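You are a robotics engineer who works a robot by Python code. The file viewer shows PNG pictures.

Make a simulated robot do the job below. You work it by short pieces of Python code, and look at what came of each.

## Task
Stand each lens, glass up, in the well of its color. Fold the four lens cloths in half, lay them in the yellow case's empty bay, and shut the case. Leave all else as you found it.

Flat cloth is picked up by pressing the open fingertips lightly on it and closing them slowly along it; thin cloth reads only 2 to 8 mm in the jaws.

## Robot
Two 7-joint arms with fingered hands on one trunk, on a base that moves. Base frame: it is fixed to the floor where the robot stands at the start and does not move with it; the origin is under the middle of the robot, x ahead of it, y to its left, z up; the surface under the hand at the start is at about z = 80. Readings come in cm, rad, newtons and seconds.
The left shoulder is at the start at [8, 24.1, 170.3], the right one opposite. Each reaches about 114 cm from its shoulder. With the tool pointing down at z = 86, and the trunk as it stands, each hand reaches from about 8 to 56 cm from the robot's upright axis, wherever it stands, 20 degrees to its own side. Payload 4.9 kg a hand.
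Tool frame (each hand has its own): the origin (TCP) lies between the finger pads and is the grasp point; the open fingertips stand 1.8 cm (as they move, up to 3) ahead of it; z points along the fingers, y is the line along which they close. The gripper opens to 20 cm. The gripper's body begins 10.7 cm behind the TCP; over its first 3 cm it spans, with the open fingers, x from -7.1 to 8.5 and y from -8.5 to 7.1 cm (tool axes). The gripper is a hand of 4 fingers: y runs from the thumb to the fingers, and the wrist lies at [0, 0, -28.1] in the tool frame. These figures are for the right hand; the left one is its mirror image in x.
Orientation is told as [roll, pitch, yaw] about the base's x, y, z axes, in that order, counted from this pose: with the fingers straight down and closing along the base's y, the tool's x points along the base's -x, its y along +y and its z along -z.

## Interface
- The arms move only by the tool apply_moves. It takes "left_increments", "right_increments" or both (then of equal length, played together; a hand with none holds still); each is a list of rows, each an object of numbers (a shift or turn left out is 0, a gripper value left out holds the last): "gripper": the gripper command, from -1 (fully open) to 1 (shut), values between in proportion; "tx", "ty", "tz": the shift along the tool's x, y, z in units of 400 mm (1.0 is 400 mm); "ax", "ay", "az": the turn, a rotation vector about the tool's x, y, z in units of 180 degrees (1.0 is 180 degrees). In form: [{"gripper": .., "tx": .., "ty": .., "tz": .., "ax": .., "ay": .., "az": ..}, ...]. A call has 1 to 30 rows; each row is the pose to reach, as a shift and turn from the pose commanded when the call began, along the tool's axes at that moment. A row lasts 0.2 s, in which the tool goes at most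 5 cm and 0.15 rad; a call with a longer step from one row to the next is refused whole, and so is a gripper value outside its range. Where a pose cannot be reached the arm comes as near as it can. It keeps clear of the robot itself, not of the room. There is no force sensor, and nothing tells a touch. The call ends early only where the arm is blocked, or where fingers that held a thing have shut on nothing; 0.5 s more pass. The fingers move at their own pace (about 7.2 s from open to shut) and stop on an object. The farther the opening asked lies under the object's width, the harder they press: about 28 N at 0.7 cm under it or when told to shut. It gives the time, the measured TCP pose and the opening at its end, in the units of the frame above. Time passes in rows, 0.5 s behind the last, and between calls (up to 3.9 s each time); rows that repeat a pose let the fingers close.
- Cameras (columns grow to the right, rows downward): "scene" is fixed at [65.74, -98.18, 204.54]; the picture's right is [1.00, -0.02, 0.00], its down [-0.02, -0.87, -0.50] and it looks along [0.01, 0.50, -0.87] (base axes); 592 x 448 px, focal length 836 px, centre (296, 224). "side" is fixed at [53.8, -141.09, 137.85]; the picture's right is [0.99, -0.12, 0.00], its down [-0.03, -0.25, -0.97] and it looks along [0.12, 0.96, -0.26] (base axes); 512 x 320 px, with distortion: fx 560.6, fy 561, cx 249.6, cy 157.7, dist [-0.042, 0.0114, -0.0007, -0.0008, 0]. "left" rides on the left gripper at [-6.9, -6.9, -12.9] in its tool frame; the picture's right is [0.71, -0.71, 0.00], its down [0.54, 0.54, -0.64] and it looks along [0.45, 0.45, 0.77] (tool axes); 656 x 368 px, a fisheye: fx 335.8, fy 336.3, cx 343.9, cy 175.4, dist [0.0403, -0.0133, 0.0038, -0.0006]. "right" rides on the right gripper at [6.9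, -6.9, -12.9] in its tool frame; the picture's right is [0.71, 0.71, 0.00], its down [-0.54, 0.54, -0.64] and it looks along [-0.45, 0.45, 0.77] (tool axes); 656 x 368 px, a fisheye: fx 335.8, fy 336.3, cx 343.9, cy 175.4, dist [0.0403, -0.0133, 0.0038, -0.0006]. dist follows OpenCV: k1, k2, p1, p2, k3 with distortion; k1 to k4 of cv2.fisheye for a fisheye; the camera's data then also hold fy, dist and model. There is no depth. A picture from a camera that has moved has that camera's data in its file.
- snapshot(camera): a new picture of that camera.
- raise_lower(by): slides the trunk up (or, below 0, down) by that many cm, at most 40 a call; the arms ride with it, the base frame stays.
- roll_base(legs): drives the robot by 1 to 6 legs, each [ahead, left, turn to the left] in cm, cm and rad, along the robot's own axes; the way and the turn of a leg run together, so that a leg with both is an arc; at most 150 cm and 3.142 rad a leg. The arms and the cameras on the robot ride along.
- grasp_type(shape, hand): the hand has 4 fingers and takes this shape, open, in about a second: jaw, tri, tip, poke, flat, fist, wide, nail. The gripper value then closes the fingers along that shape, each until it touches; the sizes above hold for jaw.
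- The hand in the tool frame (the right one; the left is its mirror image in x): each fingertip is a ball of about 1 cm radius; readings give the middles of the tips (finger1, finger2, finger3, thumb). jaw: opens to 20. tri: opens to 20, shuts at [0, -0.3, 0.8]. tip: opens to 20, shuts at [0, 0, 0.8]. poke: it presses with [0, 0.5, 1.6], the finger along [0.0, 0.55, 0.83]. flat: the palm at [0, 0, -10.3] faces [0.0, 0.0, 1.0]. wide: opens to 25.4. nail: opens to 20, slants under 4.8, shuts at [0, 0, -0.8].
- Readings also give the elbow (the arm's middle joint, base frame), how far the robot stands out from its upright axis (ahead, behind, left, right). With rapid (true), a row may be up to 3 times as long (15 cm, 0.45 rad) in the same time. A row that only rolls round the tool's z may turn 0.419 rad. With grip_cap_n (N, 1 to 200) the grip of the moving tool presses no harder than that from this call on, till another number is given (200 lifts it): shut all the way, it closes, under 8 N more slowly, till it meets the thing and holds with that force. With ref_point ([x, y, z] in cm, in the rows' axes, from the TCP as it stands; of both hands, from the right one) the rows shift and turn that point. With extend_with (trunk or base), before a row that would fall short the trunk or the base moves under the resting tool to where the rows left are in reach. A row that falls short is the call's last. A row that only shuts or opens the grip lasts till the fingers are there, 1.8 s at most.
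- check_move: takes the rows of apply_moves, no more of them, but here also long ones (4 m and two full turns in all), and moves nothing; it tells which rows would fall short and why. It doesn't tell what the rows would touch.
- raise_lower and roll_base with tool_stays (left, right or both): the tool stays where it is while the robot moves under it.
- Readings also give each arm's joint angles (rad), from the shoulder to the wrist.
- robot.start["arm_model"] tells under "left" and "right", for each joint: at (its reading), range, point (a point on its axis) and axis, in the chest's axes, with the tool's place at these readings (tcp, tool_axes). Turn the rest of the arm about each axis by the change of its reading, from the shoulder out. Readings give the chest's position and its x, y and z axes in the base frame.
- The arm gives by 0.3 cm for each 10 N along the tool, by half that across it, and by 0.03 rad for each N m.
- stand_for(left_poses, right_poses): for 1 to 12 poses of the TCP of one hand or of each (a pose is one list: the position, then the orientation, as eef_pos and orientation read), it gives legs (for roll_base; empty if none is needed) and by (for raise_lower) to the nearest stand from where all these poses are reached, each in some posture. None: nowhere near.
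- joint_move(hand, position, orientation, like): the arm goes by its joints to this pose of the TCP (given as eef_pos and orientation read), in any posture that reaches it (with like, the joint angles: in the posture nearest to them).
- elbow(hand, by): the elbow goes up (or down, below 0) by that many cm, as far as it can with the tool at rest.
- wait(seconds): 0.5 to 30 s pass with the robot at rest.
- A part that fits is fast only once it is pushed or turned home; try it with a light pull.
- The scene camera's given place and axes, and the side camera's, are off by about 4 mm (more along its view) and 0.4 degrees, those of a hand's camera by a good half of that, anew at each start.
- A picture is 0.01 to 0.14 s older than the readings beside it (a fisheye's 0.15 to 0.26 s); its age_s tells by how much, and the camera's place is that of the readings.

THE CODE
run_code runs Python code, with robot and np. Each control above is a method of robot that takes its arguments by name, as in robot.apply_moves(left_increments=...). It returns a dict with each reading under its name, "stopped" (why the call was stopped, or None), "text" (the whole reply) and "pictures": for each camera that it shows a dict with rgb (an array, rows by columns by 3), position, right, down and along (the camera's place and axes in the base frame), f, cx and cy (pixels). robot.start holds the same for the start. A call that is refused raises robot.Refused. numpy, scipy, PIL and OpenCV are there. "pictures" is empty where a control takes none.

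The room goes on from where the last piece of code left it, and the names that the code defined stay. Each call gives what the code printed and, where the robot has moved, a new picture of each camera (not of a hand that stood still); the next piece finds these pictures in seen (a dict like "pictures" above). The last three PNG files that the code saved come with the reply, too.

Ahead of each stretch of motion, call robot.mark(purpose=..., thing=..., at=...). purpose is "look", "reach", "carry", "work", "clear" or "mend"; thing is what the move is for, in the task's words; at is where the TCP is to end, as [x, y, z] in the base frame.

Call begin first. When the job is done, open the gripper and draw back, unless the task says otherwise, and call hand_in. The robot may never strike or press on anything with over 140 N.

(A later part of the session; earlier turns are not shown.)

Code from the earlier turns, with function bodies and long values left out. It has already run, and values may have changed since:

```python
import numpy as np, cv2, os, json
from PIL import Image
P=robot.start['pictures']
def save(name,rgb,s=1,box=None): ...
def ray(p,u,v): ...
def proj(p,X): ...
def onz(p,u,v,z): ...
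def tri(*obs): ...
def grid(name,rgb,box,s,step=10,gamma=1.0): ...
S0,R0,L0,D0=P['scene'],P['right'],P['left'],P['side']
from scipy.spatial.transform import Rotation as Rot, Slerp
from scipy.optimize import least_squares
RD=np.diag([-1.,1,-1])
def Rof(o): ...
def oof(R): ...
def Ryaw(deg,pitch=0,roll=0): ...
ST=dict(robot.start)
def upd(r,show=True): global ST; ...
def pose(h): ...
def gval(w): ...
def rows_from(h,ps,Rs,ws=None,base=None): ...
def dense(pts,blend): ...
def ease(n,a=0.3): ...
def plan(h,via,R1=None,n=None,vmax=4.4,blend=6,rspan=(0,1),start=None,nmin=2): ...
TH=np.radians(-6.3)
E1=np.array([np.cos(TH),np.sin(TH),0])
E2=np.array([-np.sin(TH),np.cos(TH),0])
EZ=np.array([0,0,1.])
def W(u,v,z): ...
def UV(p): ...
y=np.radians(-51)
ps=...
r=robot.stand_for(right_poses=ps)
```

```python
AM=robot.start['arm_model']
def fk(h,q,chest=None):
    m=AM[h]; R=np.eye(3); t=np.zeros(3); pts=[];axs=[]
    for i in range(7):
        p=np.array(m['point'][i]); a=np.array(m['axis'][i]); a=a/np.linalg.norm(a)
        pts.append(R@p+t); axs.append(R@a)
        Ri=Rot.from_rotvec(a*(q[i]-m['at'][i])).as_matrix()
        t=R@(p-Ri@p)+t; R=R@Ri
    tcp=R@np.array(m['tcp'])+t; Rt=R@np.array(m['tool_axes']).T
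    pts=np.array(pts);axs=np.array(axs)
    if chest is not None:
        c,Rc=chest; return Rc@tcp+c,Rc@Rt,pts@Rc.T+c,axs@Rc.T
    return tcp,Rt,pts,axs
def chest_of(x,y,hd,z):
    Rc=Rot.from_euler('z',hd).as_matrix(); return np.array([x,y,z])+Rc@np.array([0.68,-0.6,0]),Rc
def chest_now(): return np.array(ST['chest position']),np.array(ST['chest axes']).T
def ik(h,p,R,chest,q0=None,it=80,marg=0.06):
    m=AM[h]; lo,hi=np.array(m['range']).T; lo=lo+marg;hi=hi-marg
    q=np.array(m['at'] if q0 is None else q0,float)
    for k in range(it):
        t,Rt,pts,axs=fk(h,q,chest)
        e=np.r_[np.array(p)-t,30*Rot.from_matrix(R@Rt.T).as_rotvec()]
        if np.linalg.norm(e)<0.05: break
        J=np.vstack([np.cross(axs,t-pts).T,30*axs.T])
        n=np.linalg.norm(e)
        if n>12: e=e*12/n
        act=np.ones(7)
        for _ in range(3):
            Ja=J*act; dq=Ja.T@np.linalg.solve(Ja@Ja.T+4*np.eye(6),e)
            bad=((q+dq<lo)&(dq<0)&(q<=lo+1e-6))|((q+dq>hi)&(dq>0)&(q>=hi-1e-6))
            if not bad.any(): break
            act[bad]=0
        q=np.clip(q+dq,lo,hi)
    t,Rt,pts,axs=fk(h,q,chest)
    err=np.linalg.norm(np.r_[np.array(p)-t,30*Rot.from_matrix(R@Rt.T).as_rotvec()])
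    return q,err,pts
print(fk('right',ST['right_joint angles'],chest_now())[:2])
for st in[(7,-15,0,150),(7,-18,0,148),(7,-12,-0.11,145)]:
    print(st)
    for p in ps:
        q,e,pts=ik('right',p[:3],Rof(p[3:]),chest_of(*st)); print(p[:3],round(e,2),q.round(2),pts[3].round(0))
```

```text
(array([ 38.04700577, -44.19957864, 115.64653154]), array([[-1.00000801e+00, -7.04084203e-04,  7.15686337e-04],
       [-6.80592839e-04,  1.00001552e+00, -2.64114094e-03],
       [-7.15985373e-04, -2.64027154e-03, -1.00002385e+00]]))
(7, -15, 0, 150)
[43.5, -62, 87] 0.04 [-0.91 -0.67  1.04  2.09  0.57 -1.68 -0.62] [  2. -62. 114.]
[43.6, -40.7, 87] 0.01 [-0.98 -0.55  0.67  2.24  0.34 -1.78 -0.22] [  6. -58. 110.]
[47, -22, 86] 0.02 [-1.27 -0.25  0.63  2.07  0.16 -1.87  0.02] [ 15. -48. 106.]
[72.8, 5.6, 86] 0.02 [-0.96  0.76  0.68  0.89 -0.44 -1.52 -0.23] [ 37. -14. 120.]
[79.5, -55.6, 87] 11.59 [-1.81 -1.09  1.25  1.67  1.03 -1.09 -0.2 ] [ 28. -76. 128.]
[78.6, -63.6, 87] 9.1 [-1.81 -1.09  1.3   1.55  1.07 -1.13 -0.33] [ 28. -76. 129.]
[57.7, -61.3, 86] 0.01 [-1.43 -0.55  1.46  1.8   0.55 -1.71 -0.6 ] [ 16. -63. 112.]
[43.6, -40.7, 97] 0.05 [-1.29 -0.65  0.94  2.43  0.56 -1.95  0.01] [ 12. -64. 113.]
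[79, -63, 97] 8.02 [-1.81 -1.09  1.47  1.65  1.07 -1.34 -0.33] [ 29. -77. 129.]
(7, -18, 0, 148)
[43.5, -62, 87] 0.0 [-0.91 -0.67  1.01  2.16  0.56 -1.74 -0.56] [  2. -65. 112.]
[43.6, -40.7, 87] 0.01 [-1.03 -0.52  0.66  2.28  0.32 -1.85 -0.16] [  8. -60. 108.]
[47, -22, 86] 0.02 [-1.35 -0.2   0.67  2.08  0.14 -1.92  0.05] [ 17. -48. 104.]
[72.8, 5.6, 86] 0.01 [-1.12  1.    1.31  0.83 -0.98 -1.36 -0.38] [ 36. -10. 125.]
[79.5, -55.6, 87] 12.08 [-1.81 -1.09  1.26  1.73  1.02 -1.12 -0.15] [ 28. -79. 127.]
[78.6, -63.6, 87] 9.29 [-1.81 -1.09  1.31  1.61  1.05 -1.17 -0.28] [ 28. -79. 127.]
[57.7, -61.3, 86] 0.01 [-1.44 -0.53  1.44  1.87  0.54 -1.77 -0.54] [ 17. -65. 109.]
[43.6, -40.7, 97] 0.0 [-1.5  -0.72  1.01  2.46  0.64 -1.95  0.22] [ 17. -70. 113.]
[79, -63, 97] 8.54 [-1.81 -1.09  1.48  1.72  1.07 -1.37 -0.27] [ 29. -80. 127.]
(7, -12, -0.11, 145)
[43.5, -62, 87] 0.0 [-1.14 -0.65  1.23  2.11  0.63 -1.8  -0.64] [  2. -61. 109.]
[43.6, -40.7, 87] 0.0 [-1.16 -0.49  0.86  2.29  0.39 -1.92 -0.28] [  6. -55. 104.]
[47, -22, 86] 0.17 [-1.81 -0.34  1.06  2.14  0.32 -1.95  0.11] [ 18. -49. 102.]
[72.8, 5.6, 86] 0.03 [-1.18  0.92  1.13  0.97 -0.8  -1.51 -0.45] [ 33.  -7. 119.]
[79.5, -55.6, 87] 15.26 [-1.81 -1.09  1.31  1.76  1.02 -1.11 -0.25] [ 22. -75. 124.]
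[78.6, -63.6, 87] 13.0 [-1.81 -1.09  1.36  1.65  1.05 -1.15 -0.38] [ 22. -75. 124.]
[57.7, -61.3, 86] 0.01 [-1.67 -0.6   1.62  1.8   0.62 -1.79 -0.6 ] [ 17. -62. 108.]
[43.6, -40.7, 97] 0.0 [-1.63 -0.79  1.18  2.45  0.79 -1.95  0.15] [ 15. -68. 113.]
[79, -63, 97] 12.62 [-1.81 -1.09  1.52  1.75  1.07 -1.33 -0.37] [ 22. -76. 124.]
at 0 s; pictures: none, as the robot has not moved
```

```python
def ikn(h,p,R,chest,qn=None,q0=None):
    m=AM[h]; lo,hi=np.array(m['range']).T
    if qn is None: qn=np.array([0.5,0.7,-0.4,1.3,0,-1.3,0]) if h=='right' else np.array([0.5,0.7,-0.4,1.3,0,-1.3,0])
    wt=np.array([1,.5,.7,.1,.3,.3,.05])*0.15
    def f(q):
        t,Rt,pts,axs=fk(h,q,chest)
        return np.r_[np.array(p)-t,30*Rot.from_matrix(R@Rt.T).as_rotvec(),wt*(q-qn)]
    s=least_squares(f,np.clip(qn if q0 is None else q0,lo+.07,hi-.07),bounds=(lo+.06,hi-.06),max_nfev=60)
    return s.x,np.linalg.norm(s.fun[:6]),fk(h,s.x,chest)[2]
for st in[(7,-15,0,150),(7,-15,0,156)]:
    print(st)
    for p in ps+[[46,-60,100,0,0,y],[44,-41,105,0,0,y]]:
        q,e,pts=ikn('right',p[:3],Rof(p[3:]),chest_of(*st)); print(p[:3],round(e,2),q.round(2),pts[3].round(0))
for yw in(0,0.4,0.8):
    q,e,pts=ikn('left',[48,25,120],Rof([0,0,yw]),chest_of(7,-15,0,170)); print(round(e,2),q.round(2),pts[3].round(0))
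    q,e,pts=ikn('left',[48,25,100],Rof([0,0,yw]),chest_of(7,-15,0,150)); print(round(e,2),q.round(2),pts[3].round(0))
q,e,pts=ikn('right',[38,-47,118],Rof([0,0,y]),chest_of(0,0,0,170)); print(round(e,2),q.round(2),pts[3].round(0))
```

```text
(7, -15, 0, 150)
[43.5, -62, 87] 0.0 [ 0.67 -0.19  0.01  2.09  0.   -1.91 -1.36] [ 12. -37. 105.]
[43.6, -40.7, 87] 0.0 [ 0.49 -0.4  -0.31  2.24 -0.12 -1.86 -0.92] [  4. -32. 107.]
[47, -22, 86] 0.0 [ 0.34 -0.27 -0.69  2.07 -0.17 -1.86 -0.4 ] [  8. -34. 106.]
[72.8, 5.6, 86] 0.0 [-0.31  0.8  -0.85  0.88  0.57 -1.49  0.25] [ 47. -26. 121.]
[79.5, -55.6, 87] 0.0 [ 0.5   0.52 -0.4   1.23  0.2  -1.71 -0.8 ] [ 38. -50. 113.]
[78.6, -63.6, 87] 0.0 [ 0.56  0.55 -0.33  1.17  0.17 -1.69 -0.94] [ 39. -52. 114.]
[57.7, -61.3, 86] 0.0 [ 0.63  0.07 -0.16  1.8   0.01 -1.87 -1.15] [ 21. -43. 106.]
[43.6, -40.7, 97] 0.0 [ 1.41 -0.66 -0.94  2.43 -0.56 -1.95 -1.49] [ 14. -14. 113.]
[79, -63, 97] 0.01 [ 0.6   0.6  -0.39  1.34  0.23 -1.9  -0.88] [ 40. -54. 115.]
[46, -60, 100] 4.87 [ 1.81 -0.44 -1.03  2.35 -0.43 -1.95 -1.72] [ 23. -24. 109.]
[44, -41, 105] 1.14 [ 1.75 -0.88 -1.21  2.51 -0.9  -1.95 -1.8 ] [ 25.  -7. 120.]
(7, -15, 0, 156)
[43.5, -62, 87] 0.0 [ 0.67 -0.21  0.01  1.96  0.   -1.76 -1.36] [ 11. -36. 111.]
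[43.6, -40.7, 87] 0.0 [ 0.5  -0.42 -0.3   2.11 -0.12 -1.71 -0.92] [  3. -31. 114.]
[47, -22, 86] 0.0 [ 0.35 -0.29 -0.66  1.94 -0.18 -1.71 -0.42] [  7. -34. 112.]
[72.8, 5.6, 86] 0.0 [-0.41  0.81 -0.79  0.65  0.56 -1.33  0.19] [ 46. -23. 127.]
[79.5, -55.6, 87] 0.0 [ 0.49  0.52 -0.41  1.08  0.2  -1.57 -0.8 ] [ 39. -50. 119.]
[78.6, -63.6, 87] 0.0 [ 0.55  0.56 -0.34  1.01  0.18 -1.54 -0.94] [ 39. -52. 120.]
[57.7, -61.3, 86] 0.0 [ 0.63  0.05 -0.15  1.68  0.01 -1.73 -1.15] [ 21. -42. 112.]
[43.6, -40.7, 97] 0.0 [ 0.74 -0.42 -0.5   2.32 -0.21 -1.95 -1.03] [  6. -28. 114.]
[79, -63, 97] 0.0 [ 0.56  0.56 -0.33  1.24  0.18 -1.78 -0.92] [ 39. -52. 120.]
[46, -60, 100] 1.87 [ 1.81 -0.37 -1.    2.22 -0.34 -1.95 -1.66] [ 22. -27. 114.]
[44, -41, 105] 0.0 [ 1.53 -0.72 -1.02  2.46 -0.65 -1.95 -1.59] [ 18. -11. 121.]
3.87 [ 1.81 -0.52 -1.11  2.36 -0.53 -1.95  0.55] [ 24. -10. 130.]
3.87 [ 1.81 -0.52 -1.11  2.36 -0.53 -1.95  0.55] [ 24. -10. 110.]
3.87 [ 1.81 -0.52 -1.11  2.36 -0.53 -1.95  0.95] [ 24. -10. 130.]
3.87 [ 1.81 -0.52 -1.11  2.36 -0.53 -1.95  0.95] [ 24. -10. 110.]
0.0 [-1.27 -0.73  1.29  2.31  0.75 -1.95  2.77] [ 10.  38. 136.]
0.0 [-1.27 -0.73  1.29  2.31  0.75 -1.95  2.77] [ 10.  38. 116.]
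4.22 [ 1.81 -0.38 -0.98  2.3  -0.36 -1.95 -1.72] [ 15. -11. 128.]
at 0 s; pictures: none, as the robot has not moved
```

```python
QL=np.array([0.5,0.4,0.2,1.5,0,-1.6,0])
for P_ in([50,45,113],[54,42,113],[52,45,110]):
  for yw in(-141,-96,-186):
    for q7 in (-2,2):
        qn=QL.copy(); qn[6]=q7
        q,e,pts=ikn('left',P_,Ryaw(yw),chest_of(0,0,0,170),qn); print(P_,yw,round(e,2),q.round(2),pts[3].round(0))
for P_ in([43.5,-62,97],[43.5,-62,100],[44,-41,98],[47,-22,98]):
    q,e,pts=ikn('right',P_,Ryaw(-51),chest_of(7,-15,0,158)); print(P_,round(e,2),q.round(2),pts[3].round(0))
    q,e,pts=ikn('right',P_,Ryaw(-51),chest_of(4,-15,0,160)); print(P_,round(e,2),q.round(2),pts[3].round(0))
```

```text
[50, 45, 113] -141 0.0 [-0.75  0.42  1.51  1.96 -0.46 -1.95 -1.82] [ 25.  14. 129.]
[50, 45, 113] -141 7.28 [-0.12  1.73  2.51  2.13 -0.86 -0.77  2.94] [ 53.  21. 174.]
[50, 45, 113] -96 0.0 [-0.75  0.42  1.51  1.96 -0.46 -1.95 -1.04] [ 25.  14. 129.]
[50, 45, 113] -96 0.0 [-0.75  0.42  1.51  1.96 -0.46 -1.95 -1.04] [ 25.  14. 129.]
[50, 45, 113] -186 0.0 [-0.75  0.42  1.51  1.96 -0.46 -1.95 -2.61] [ 25.  14. 129.]
[50, 45, 113] -186 0.0 [-0.43  1.42  2.16  1.96 -1.18 -1.1   2.94] [ 50.   9. 161.]
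[54, 42, 113] -141 0.0 [-0.72  0.41  1.37  1.9  -0.44 -1.95 -1.69] [ 25.  15. 129.]
[54, 42, 113] -141 9.35 [-0.2   1.73  2.51  2.12 -0.8  -0.77  2.94] [ 53.  18. 174.]
[54, 42, 113] -96 0.0 [-0.72  0.41  1.37  1.9  -0.44 -1.95 -0.91] [ 25.  15. 129.]
[54, 42, 113] -96 0.0 [ 1.48  0.42 -1.38  1.9   0.44 -1.95 -0.05] [ 14.  42. 129.]
[54, 42, 113] -186 0.0 [-0.72  0.41  1.37  1.9  -0.44 -1.95 -2.48] [ 25.  15. 129.]
[54, 42, 113] -186 0.01 [-0.24  1.72  2.45  1.9  -1.41 -0.69  2.94] [ 52.  16. 173.]
[52, 45, 110] -141 0.01 [-0.54  0.21  1.13  1.86 -0.21 -1.95 -1.55] [ 20.  21. 127.]
[52, 45, 110] -141 8.41 [-0.13  1.66  2.51  2.06 -0.82 -0.78  2.94] [ 53.  20. 171.]
[52, 45, 110] -96 0.01 [-0.54  0.21  1.13  1.86 -0.21 -1.95 -0.76] [ 20.  21. 127.]
[52, 45, 110] -96 0.01 [ 1.46  0.22 -1.15  1.86  0.21 -1.95 -0.34] [ 13.  35. 127.]
[52, 45, 110] -186 0.01 [-0.54  0.21  1.13  1.86 -0.21 -1.95 -2.33] [ 20.  21. 127.]
[52, 45, 110] -186 0.0 [-0.34  1.48  2.27  1.86 -1.24 -0.94  2.94] [ 51.  12. 164.]
[43.5, -62, 97] 0.03 [ 1.37 -0.22 -0.59  2.13 -0.13 -1.95 -1.52] [ 16. -33. 114.]
[43.5, -62, 97] 0.0 [ 0.66 -0.13 -0.03  2.04 -0.   -1.91 -1.32] [ 11. -38. 115.]
[43.5, -62, 100] 0.95 [ 1.81 -0.34 -0.93  2.19 -0.29 -1.95 -1.71] [ 22. -28. 115.]
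[43.5, -62, 100] 0.23 [ 1.81 -0.26 -1.01  2.1  -0.23 -1.95 -1.58] [ 18. -31. 116.]
[44, -41, 98] 0.0 [ 0.49 -0.37 -0.32  2.29 -0.12 -1.94 -0.91] [  5. -32. 115.]
[44, -41, 98] 0.0 [ 0.49 -0.31 -0.34  2.2  -0.11 -1.91 -0.88] [  4. -33. 116.]
[47, -22, 98] 0.0 [ 0.59 -0.31 -0.89  2.15 -0.25 -1.95 -0.49] [  8. -31. 115.]
[47, -22, 98] 0.0 [ 0.34 -0.17 -0.71  2.06 -0.11 -1.93 -0.36] [  9. -35. 115.]
at 0 s; pictures: none, as the robot has not moved
```

```python
HIST=[]
def keep(r,tag):
    for k,p in r.get('pictures',{}).items():
        if k in('left','right'):
            q=dict(p); q['tcp']=np.array(r[k+'_eef_pos']); q['R']=Rof(r[k+'_orientation']); q['cam']=k; q['tag']=tag; q['tips']=r[k+'_fingertips']; HIST.append(q)
keep(robot.start,'start')
def snap(c,tag=''):
    r=robot.snapshot(camera=c); 
    for k,v in r.items():
        if k not in('pictures','text','stopped'): ST[k]=v
    q=dict(r['pictures'][c]); q['cam']=c; q['tag']=tag
    if c in('left','right'):
        q['tcp'],q['R']=pose(c); q['tips']=ST[c+'_fingertips']; HIST.append(q)
    return q
pl,Rl=plan('left',[[52,45,110]],Ryaw(-141))
print(len(pl))
rl=rows_from('left',pl,Rl,[8]*len(pl))
print(robot.check_move(left_increments=rl)['text'])
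robot.mark(purpose='clear',thing='left hand out of the way of the lenses',at=[52,45,110])
r=upd(robot.apply_moves(left_increments=rl,right_increments=[dict(gripper=gval(8))]*len(rl)))
q,e,pts=ikn('right',[37,-47,108],Ryaw(-51),chest_now()); print(q,e)
robot.mark(purpose='reach',thing='blue lens',at=[37,-47,108])
r=upd(robot.joint_move(hand='right',position=[37,-47,108],orientation=[0,0,float(np.radians(-51))],like=[float(x) for x in q]))
print(r['text'])
R1=snap('right','r1'); L1=snap('left','l1')
save('a.png',R1['rgb'],2.2)
```

```text
23
every row is in reach
left fingertips at the last pose, as now bent (base frame): [[43.3, 38.2, 109.2], [58.8, 36.6, 109.2], [60.4, 52.0, 109.2], [44.9, 53.7, 109.1]]
t 5.8 stopped None
  left [51.89, 45.12, 110.01] [   0.    -0.2 -140.9] w 7.83 q [-0.644, 0.283, 1.293, 1.857, -0.288, -1.925, -1.628] elb [21.2, 19.1, 127.6]
  right [38.2, -44.45, 115.54] [0.1 0.1 0. ] w 7.91 q [-1.175, -0.895, 1.141, 2.246, 0.799, -1.707, -1.196] elb [-1.6, -56.8, 141.0]
  base [-0.29, 0.05, 0.001] chest [0.39, -0.17, 170.26]
[ 6.73008271e-01 -1.59274572e-01  1.57810710e-03  2.08610629e+00
  1.93288301e-03 -1.92831115e+00 -1.35458052e+00] 0.00019364156554602823
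t 13.2 stopped None
  left [51.91, 45.19, 109.97] [   0.    -0.2 -140.9] w 7.83 q [-0.646, 0.283, 1.295, 1.859, -0.286, -1.925, -1.627] elb [21.2, 19.1, 127.6]
  right [36.99, -46.97, 107.98] [ -0.2   0.1 -50.8] w 7.91 q [0.627, -0.168, 0.038, 2.098, 0.005, -1.93, -1.347] elb [5.2, -22.2, 125.5]
  base [-0.29, 0.05, 0.001] chest [0.42, -0.03, 170.27]
time_s: 13.2
left_eef_pos: [51.91, 45.19, 109.97]
left_orientation: [0.0, -0.004, -2.459]
left_gripper_width: 7.83
left_shape: jaw
left_fingertips: [[-4.88, 0.04, 0.83], [0.01, 4.93, 0.75], [4.85, -0.04, 0.76], [0.03, -4.97, 0.79]]
left_joint angles: [-0.646, 0.283, 1.295, 1.859, -0.286, -1.925, -1.627]
left_elbow: [21.2, 19.1, 127.6]
right_eef_pos: [36.99, -46.97, 107.98]
right_orientation: [-0.003, 0.002, -0.887]
right_gripper_width: 7.91
right_shape: jaw
right_fingertips: [[4.92, 0.06, 0.87], [-0.01, 4.89, 0.78], [-4.89, -0.07, 0.84], [0.01, -4.85, 0.85]]
right_joint angles: [0.627, -0.168, 0.038, 2.098, 0.005, -1.93, -1.347]
right_elbow: [5.2, -22.2, 125.5]
trunk travel left (down, up): [-72.1, 11.9]
robot x, y, heading: [-0.29, 0.05, 0.001]
stands out: [60.0, 30.0, 54.0, 55.0]
chest position: [0.42, -0.03, 170.27]
chest axes: [[1.0, 0.0, -0.0025], [0.0, 1.0, 0.0002], [0.0025, -0.0002, 1.0]]
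at 13 s; pictures: scene, right, left, side, a.png
```

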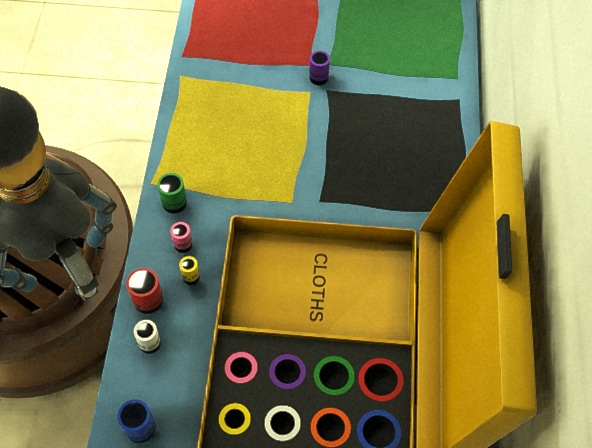

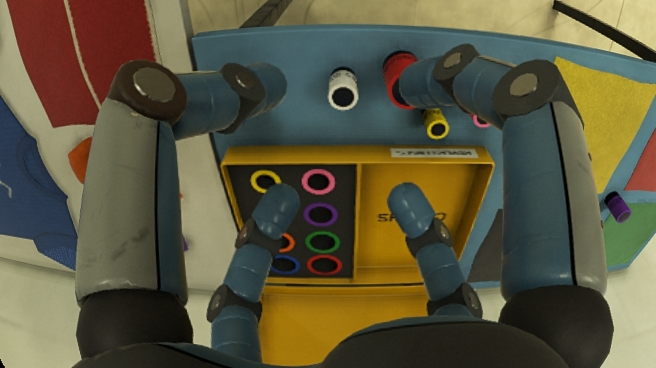

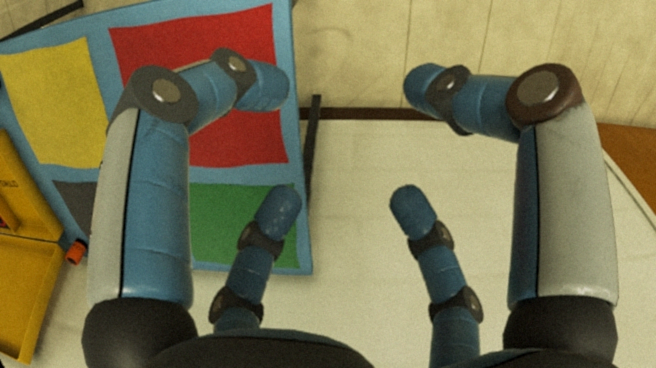

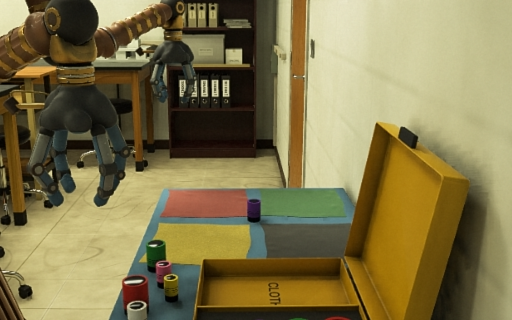

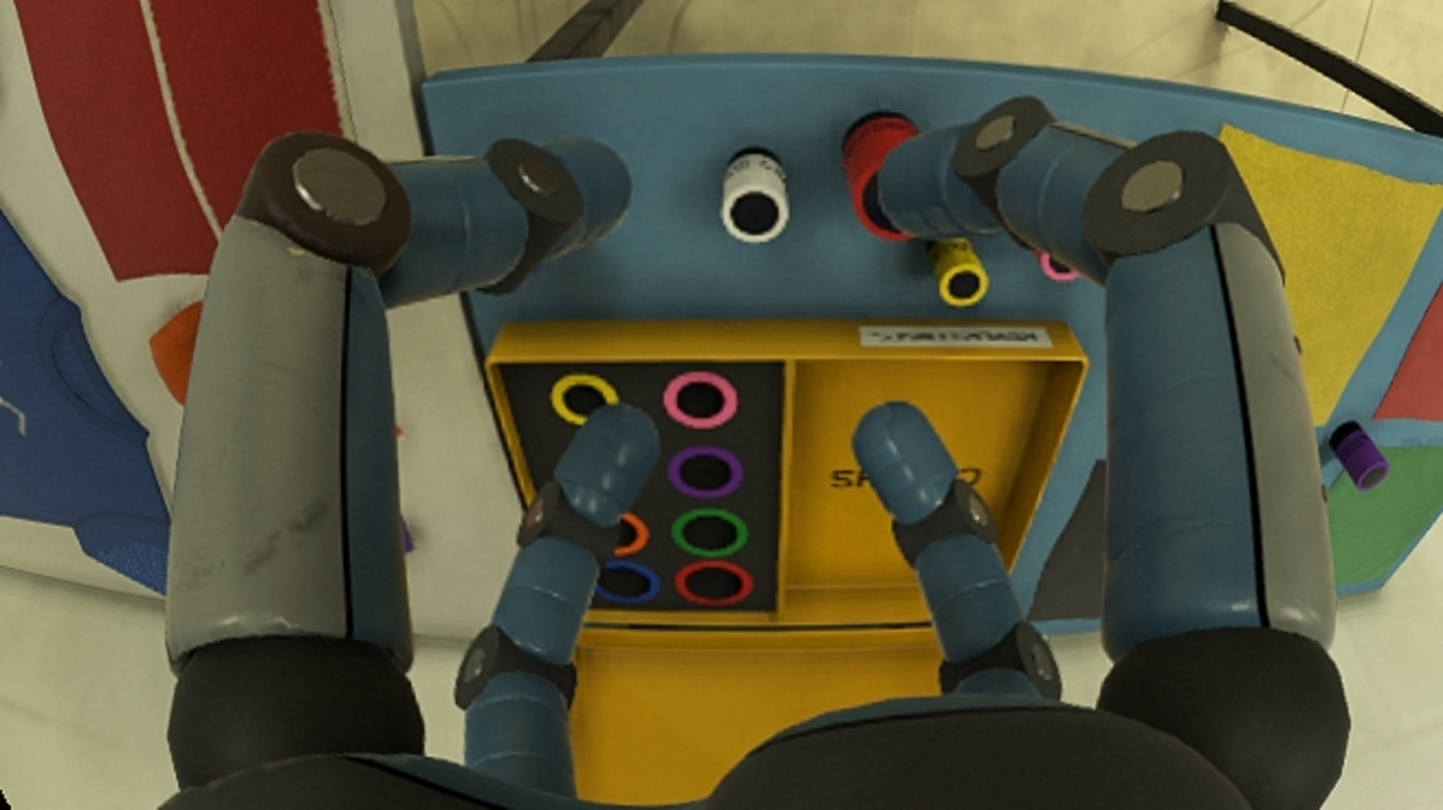

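```python
grid('a.png',L1['rgb'],(0,150,200,368),5,gamma=0.8)
grid('b.png',L1['rgb'],(0,0,340,300),3.5,step=20,gamma=0.8)
for z in(80,83,86.5): print(z,onz(L1,75,252,z).round(1),UV(onz(L1,75,252,z)).round(1))
print(UV(np.array([87.36,-31.13,85])),UV(np.array([57.08,-27.82,85.29])),UV(np.array([93.26,-31.93,115.28])),UV(np.array([92.93,-71.22,114.77])),UV(np.array([106.9,31.4,80])),UV(np.array([47.6,38.3,80])))
print(onz(R1,410/2.2,0,80),onz(R1,425/2.2,84/2.2,80))
```

```text
80 [ 98.2 -35.5  80. ] [101.5 -24.5  80. ]
83 [ 94.3 -29.8  83. ] [ 97.  -19.2  83. ]
86.5 [ 89.7 -23.1  86.5] [ 91.7 -13.1  86.5]
[ 90.24845817 -21.35561513  85.        ] [ 59.78809987 -21.3883593   85.29      ] [ 96.20061526 -21.50335146 115.28      ] [100.18406923 -60.59228972 114.77      ] [102.80876877  42.94097186  80.        ] [43.10971736 43.2920578  80.        ]
[ 31.29695861 -65.97633388  80.        ] [ 36.40894775 -66.50047133  80.        ]
at 13 s; pictures: a.png, b.png
```

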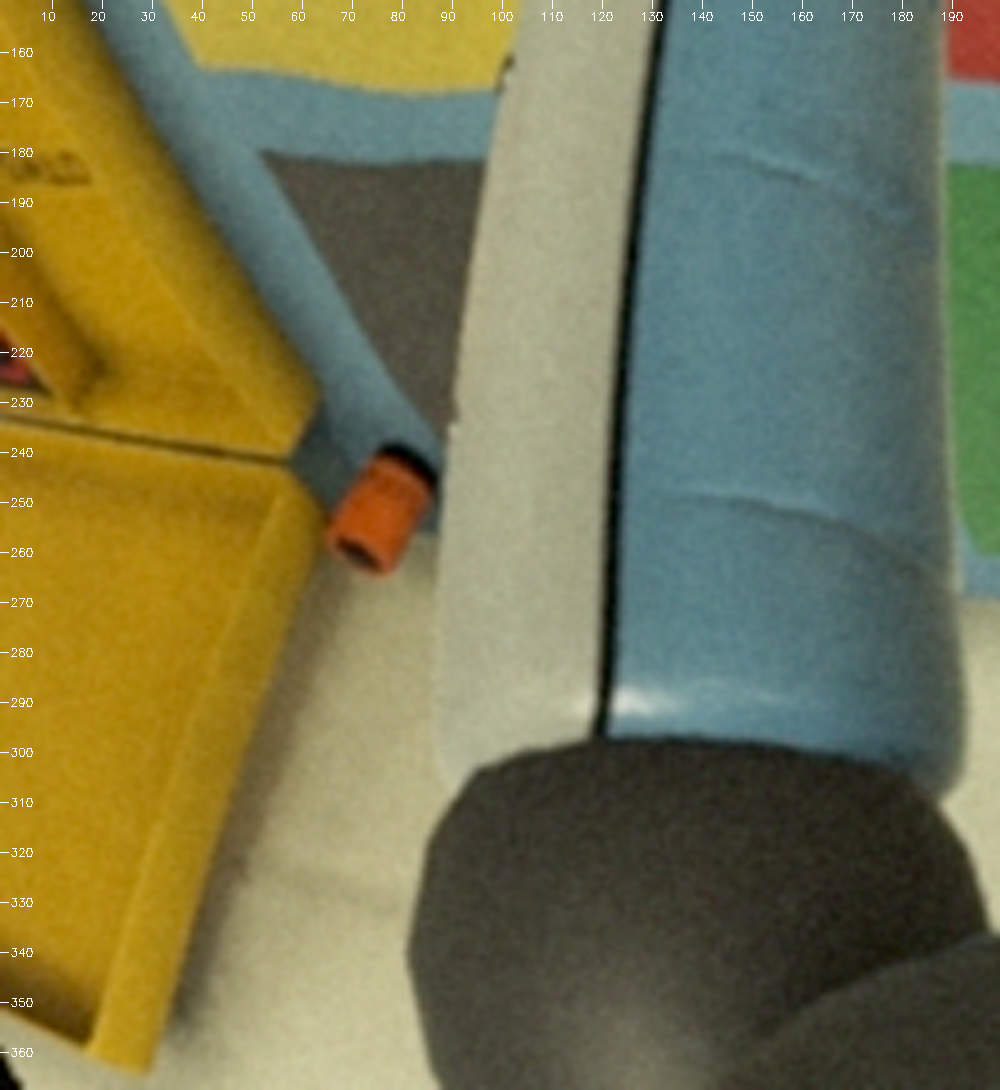

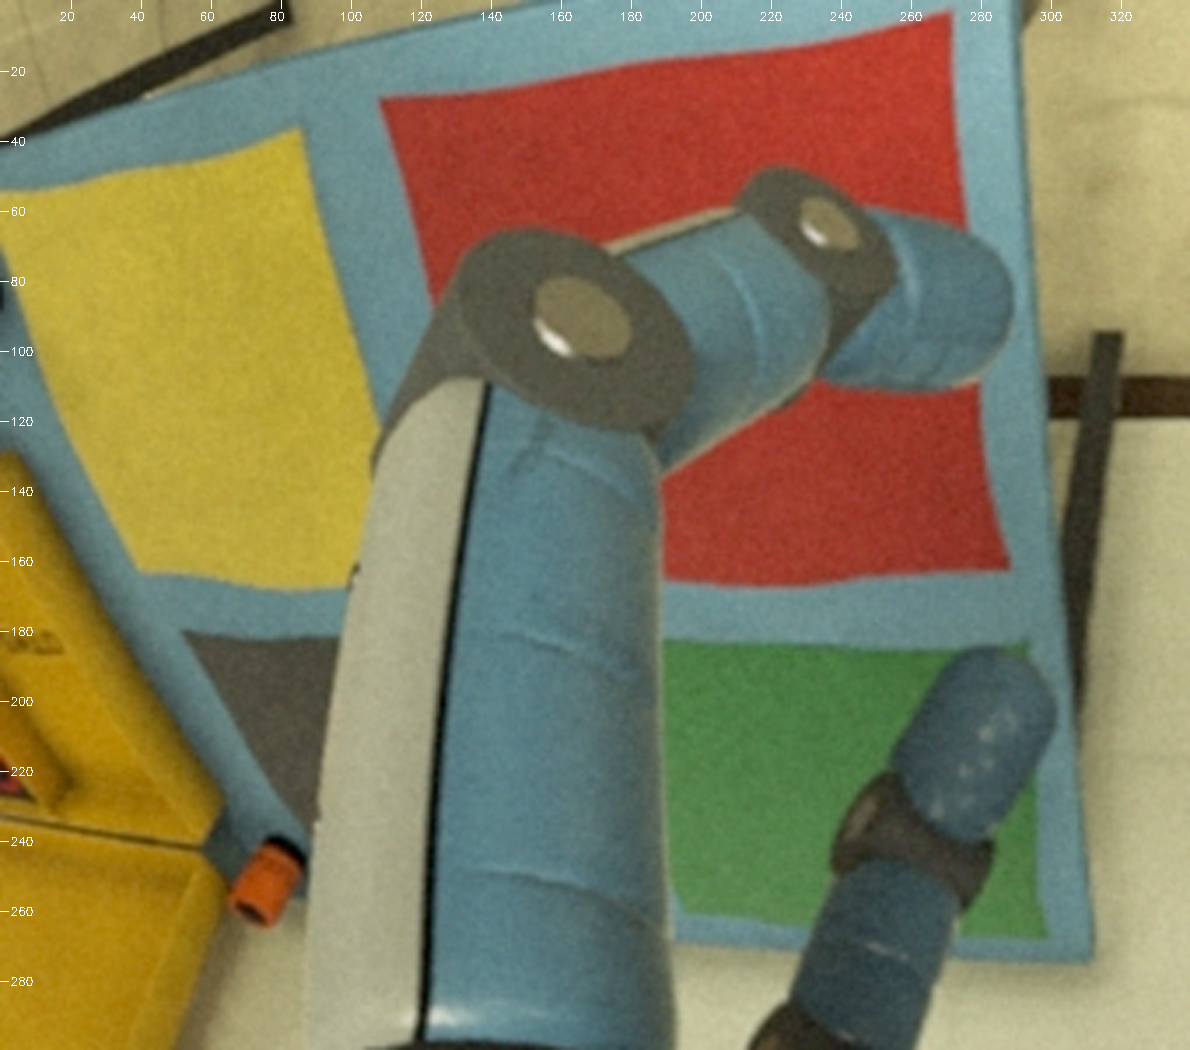

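```python
def toolray(q,u,v):
    o,d=ray(q,u,v); return q['R'].T@(o-q['tcp']),q['R'].T@d
def onplane(q,u,v,ax,val):
    o,d=toolray(q,u,v); return (o+d*(val-o[ax])/d[ax]).round(2)
Rs0=[q for q in HIST if q['cam']=='right'][0]
for hw in(1.0,1.3):
    print(hw)
    print('w20 thumb knuckle',onplane(Rs0,250/2.2,158/2.2,0,hw),'f1',onplane(Rs0,1260/2.2,150/2.2,1,-hw),'j2',onplane(Rs0,318/2.2,12/2.2,0,hw),onplane(Rs0,1188/2.2,10/2.2,1,-hw))
    print('  far',onplane(Rs0,443/2.2,715/2.2,1,-hw),onplane(Rs0,462/2.2,590/2.2,1,-hw))
    print('w8 thumb knuckle',onplane(R1,338/2.2,186/2.2,0,hw),'f1',onplane(R1,1152/2.2,186/2.2,1,-hw),'j2',onplane(R1,537/2.2,178/2.2,0,hw),onplane(R1,995/2.2,131/2.2,1,-hw))
    print('  far',onplane(R1,475/2.2,665/2.2,1,-hw),onplane(R1,537/2.2,512/2.2,1,-hw),onplane(R1,1043/2.2,662/2.2,0,hw),onplane(R1,978/2.2,510/2.2,0,hw))
D1=seen['side']
im=D1['rgb'].copy()
grid('a.png',D1['rgb'],(0,0,220,220),5,step=20,gamma=0.7)
grid('b.png',D0['rgb'],(0,0,260,180),5,step=20,gamma=0.7)
print(proj(D1,[R1['tcp']+R1['R']@np.array(t) for t in R1['tips']]))
```

```text
1.0
w20 thumb knuckle [ 1.   -9.31 -5.91] f1 [ 9.32 -1.   -5.64] j2 [  1.   -10.66  -2.16] [10.61 -1.   -1.78]
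  far [-9.49 -1.   -6.17] [-10.66  -1.    -2.  ]
w8 thumb knuckle [ 1.   -8.23 -5.34] f1 [ 7.98 -1.   -5.02] j2 [ 1.   -6.07 -2.06] [ 6.75 -1.   -1.09]
  far [-8.15 -1.   -5.23] [-6.77 -1.   -1.36] [ 1.    8.34 -5.11] [ 1.   6.8 -1.3]
1.3
w20 thumb knuckle [ 1.3  -9.19 -6.27] f1 [ 9.2  -1.3  -6.01] j2 [  1.3  -10.47  -2.71] [10.42 -1.3  -2.34]
  far [-8.67 -1.3  -6.51] [-9.78 -1.3  -2.55]
w8 thumb knuckle [ 1.3  -8.16 -5.73] f1 [ 7.93 -1.3  -5.42] j2 [ 1.3  -6.12 -2.62] [ 6.76 -1.3  -1.7 ]
  far [-7.38 -1.3  -5.63] [-6.08 -1.3  -1.95] [ 1.3   7.56 -5.51] [ 1.3   6.1  -1.89]
[[ 70.34041196 187.90595348]
 [109.00154575 187.45931803]
 [ 99.53711303 200.67667898]
 [ 58.45504116 200.65370418]]
at 13 s; pictures: a.png, b.png
```

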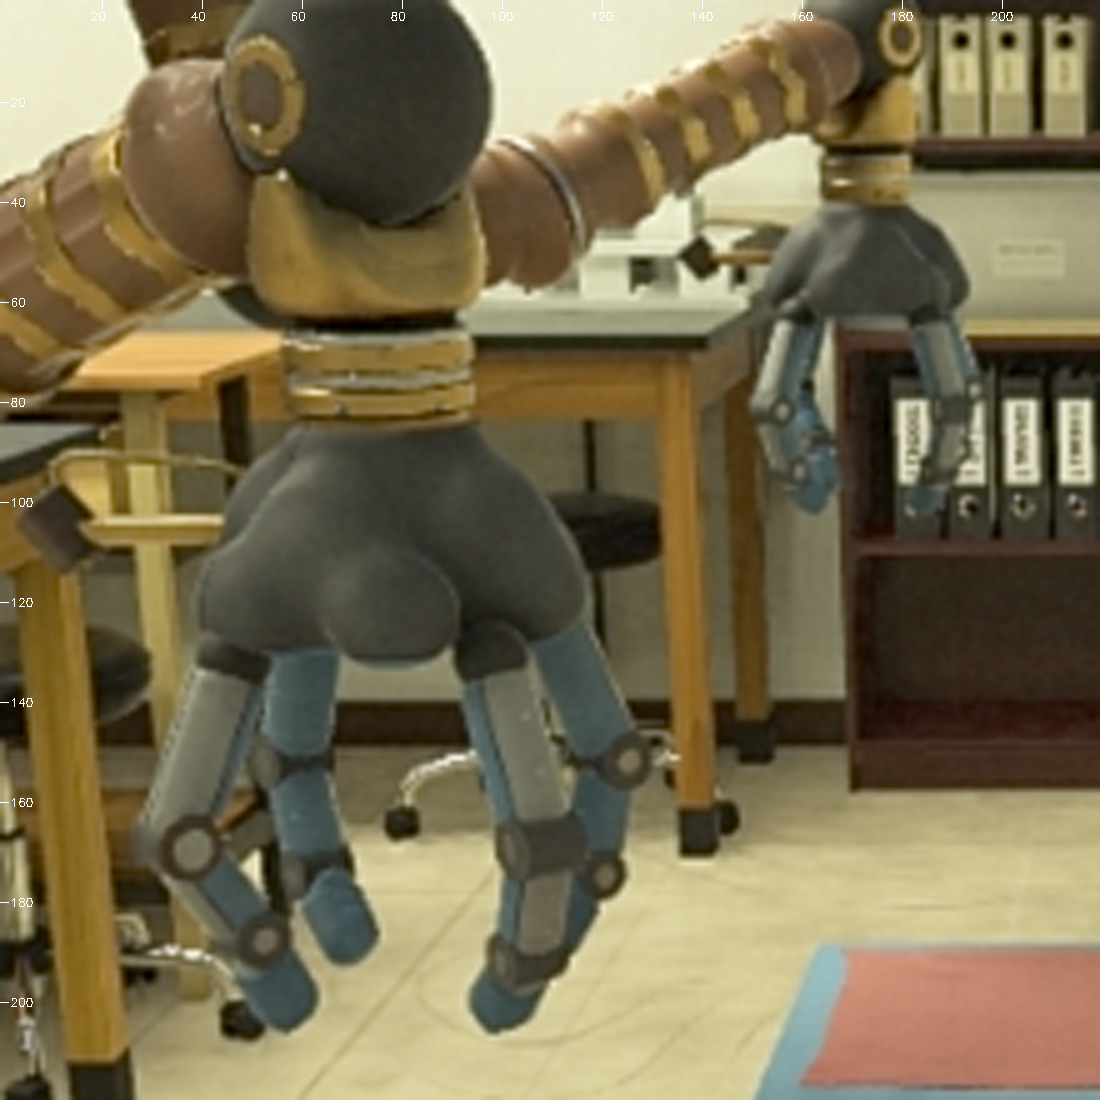

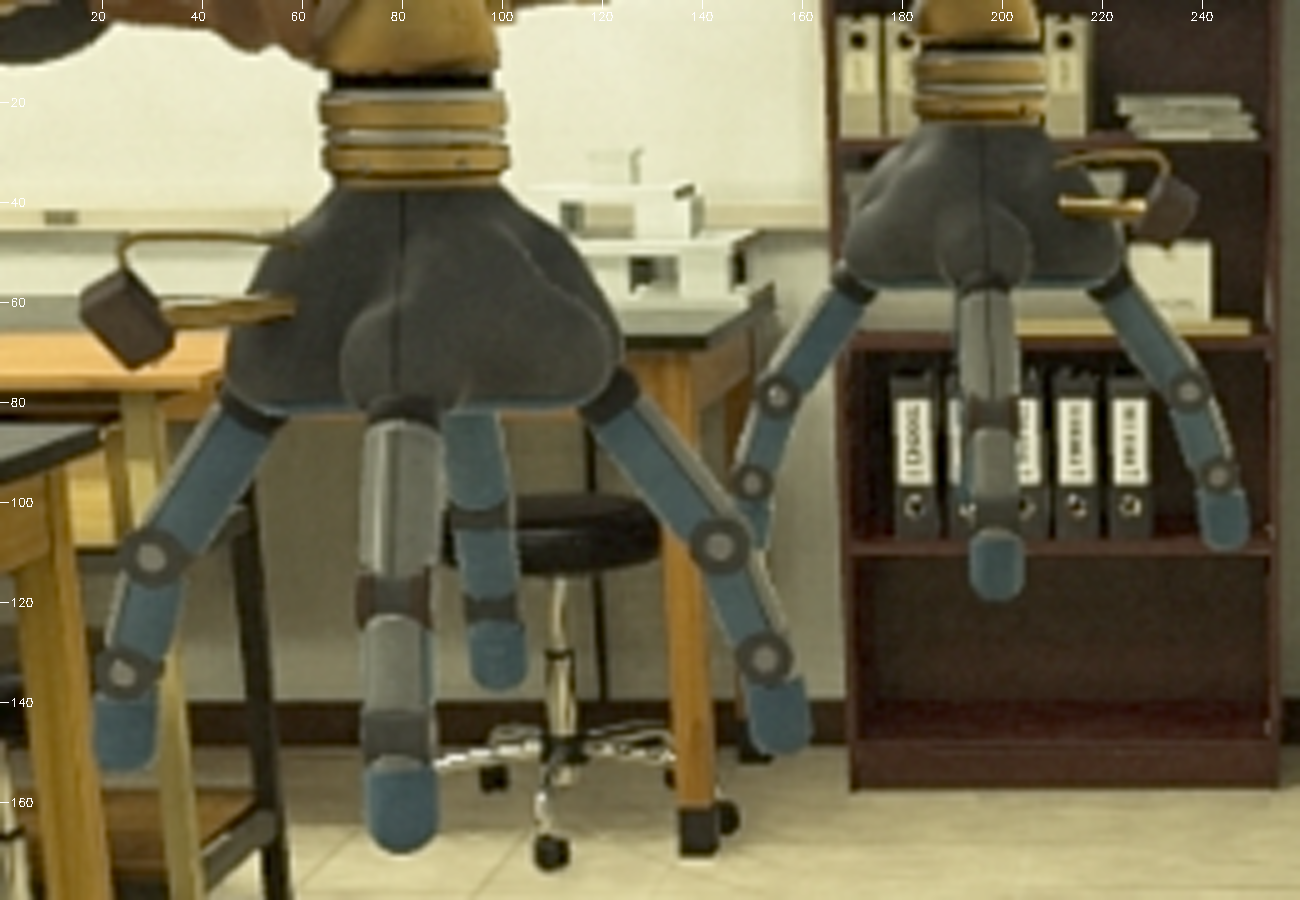

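```python
robot.mark(purpose='reach',thing='blue lens',at=[44,-62,96])
r=upd(robot.roll_base(legs=[[7,-15,0]]))
R2=snap('right','r2'); L2=snap('left','l2')
r=upd(robot.raise_lower(by=-12))
R3=snap('right','r3'); L3=snap('left','l3')
save('a.png',R2['rgb'],2.2);save('b.png',R3['rgb'],2.2);save('c.png',L2['rgb'],2.2)
```

```text
t 15.2 stopped None
  left [58.84, 29.82, 109.98] [   0.    -0.2 -141. ] w 7.83 q [-0.648, 0.281, 1.295, 1.859, -0.286, -1.925, -1.627] elb [28.0, 4.0, 127.6]
  right [43.64, -62.33, 107.93] [ -0.2   0.2 -51. ] w 7.91 q [0.627, -0.168, 0.038, 2.098, 0.005, -1.932, -1.347] elb [11.9, -37.4, 125.5]
  base [6.81, -14.93, -0.007] chest [7.24, -15.3, 170.27]
t 17.2 stopped None
  left [58.73, 29.98, 98.01] [ 1.00e-01 -2.00e-01 -1.41e+02] w 7.83 q [-0.646, 0.283, 1.295, 1.859, -0.288, -1.927, -1.628] elb [28.0, 4.0, 115.6]
  right [43.6, -62.21, 96.02] [ -0.2   0.  -51. ] w 7.91 q [0.63, -0.166, 0.037, 2.098, 0.005, -1.932, -1.347] elb [11.9, -37.3, 113.5]
  base [6.79, -14.9, -0.007] chest [7.11, -15.08, 158.25]
at 17 s; pictures: scene, right, left, side, a.png, b.png, c.png
```

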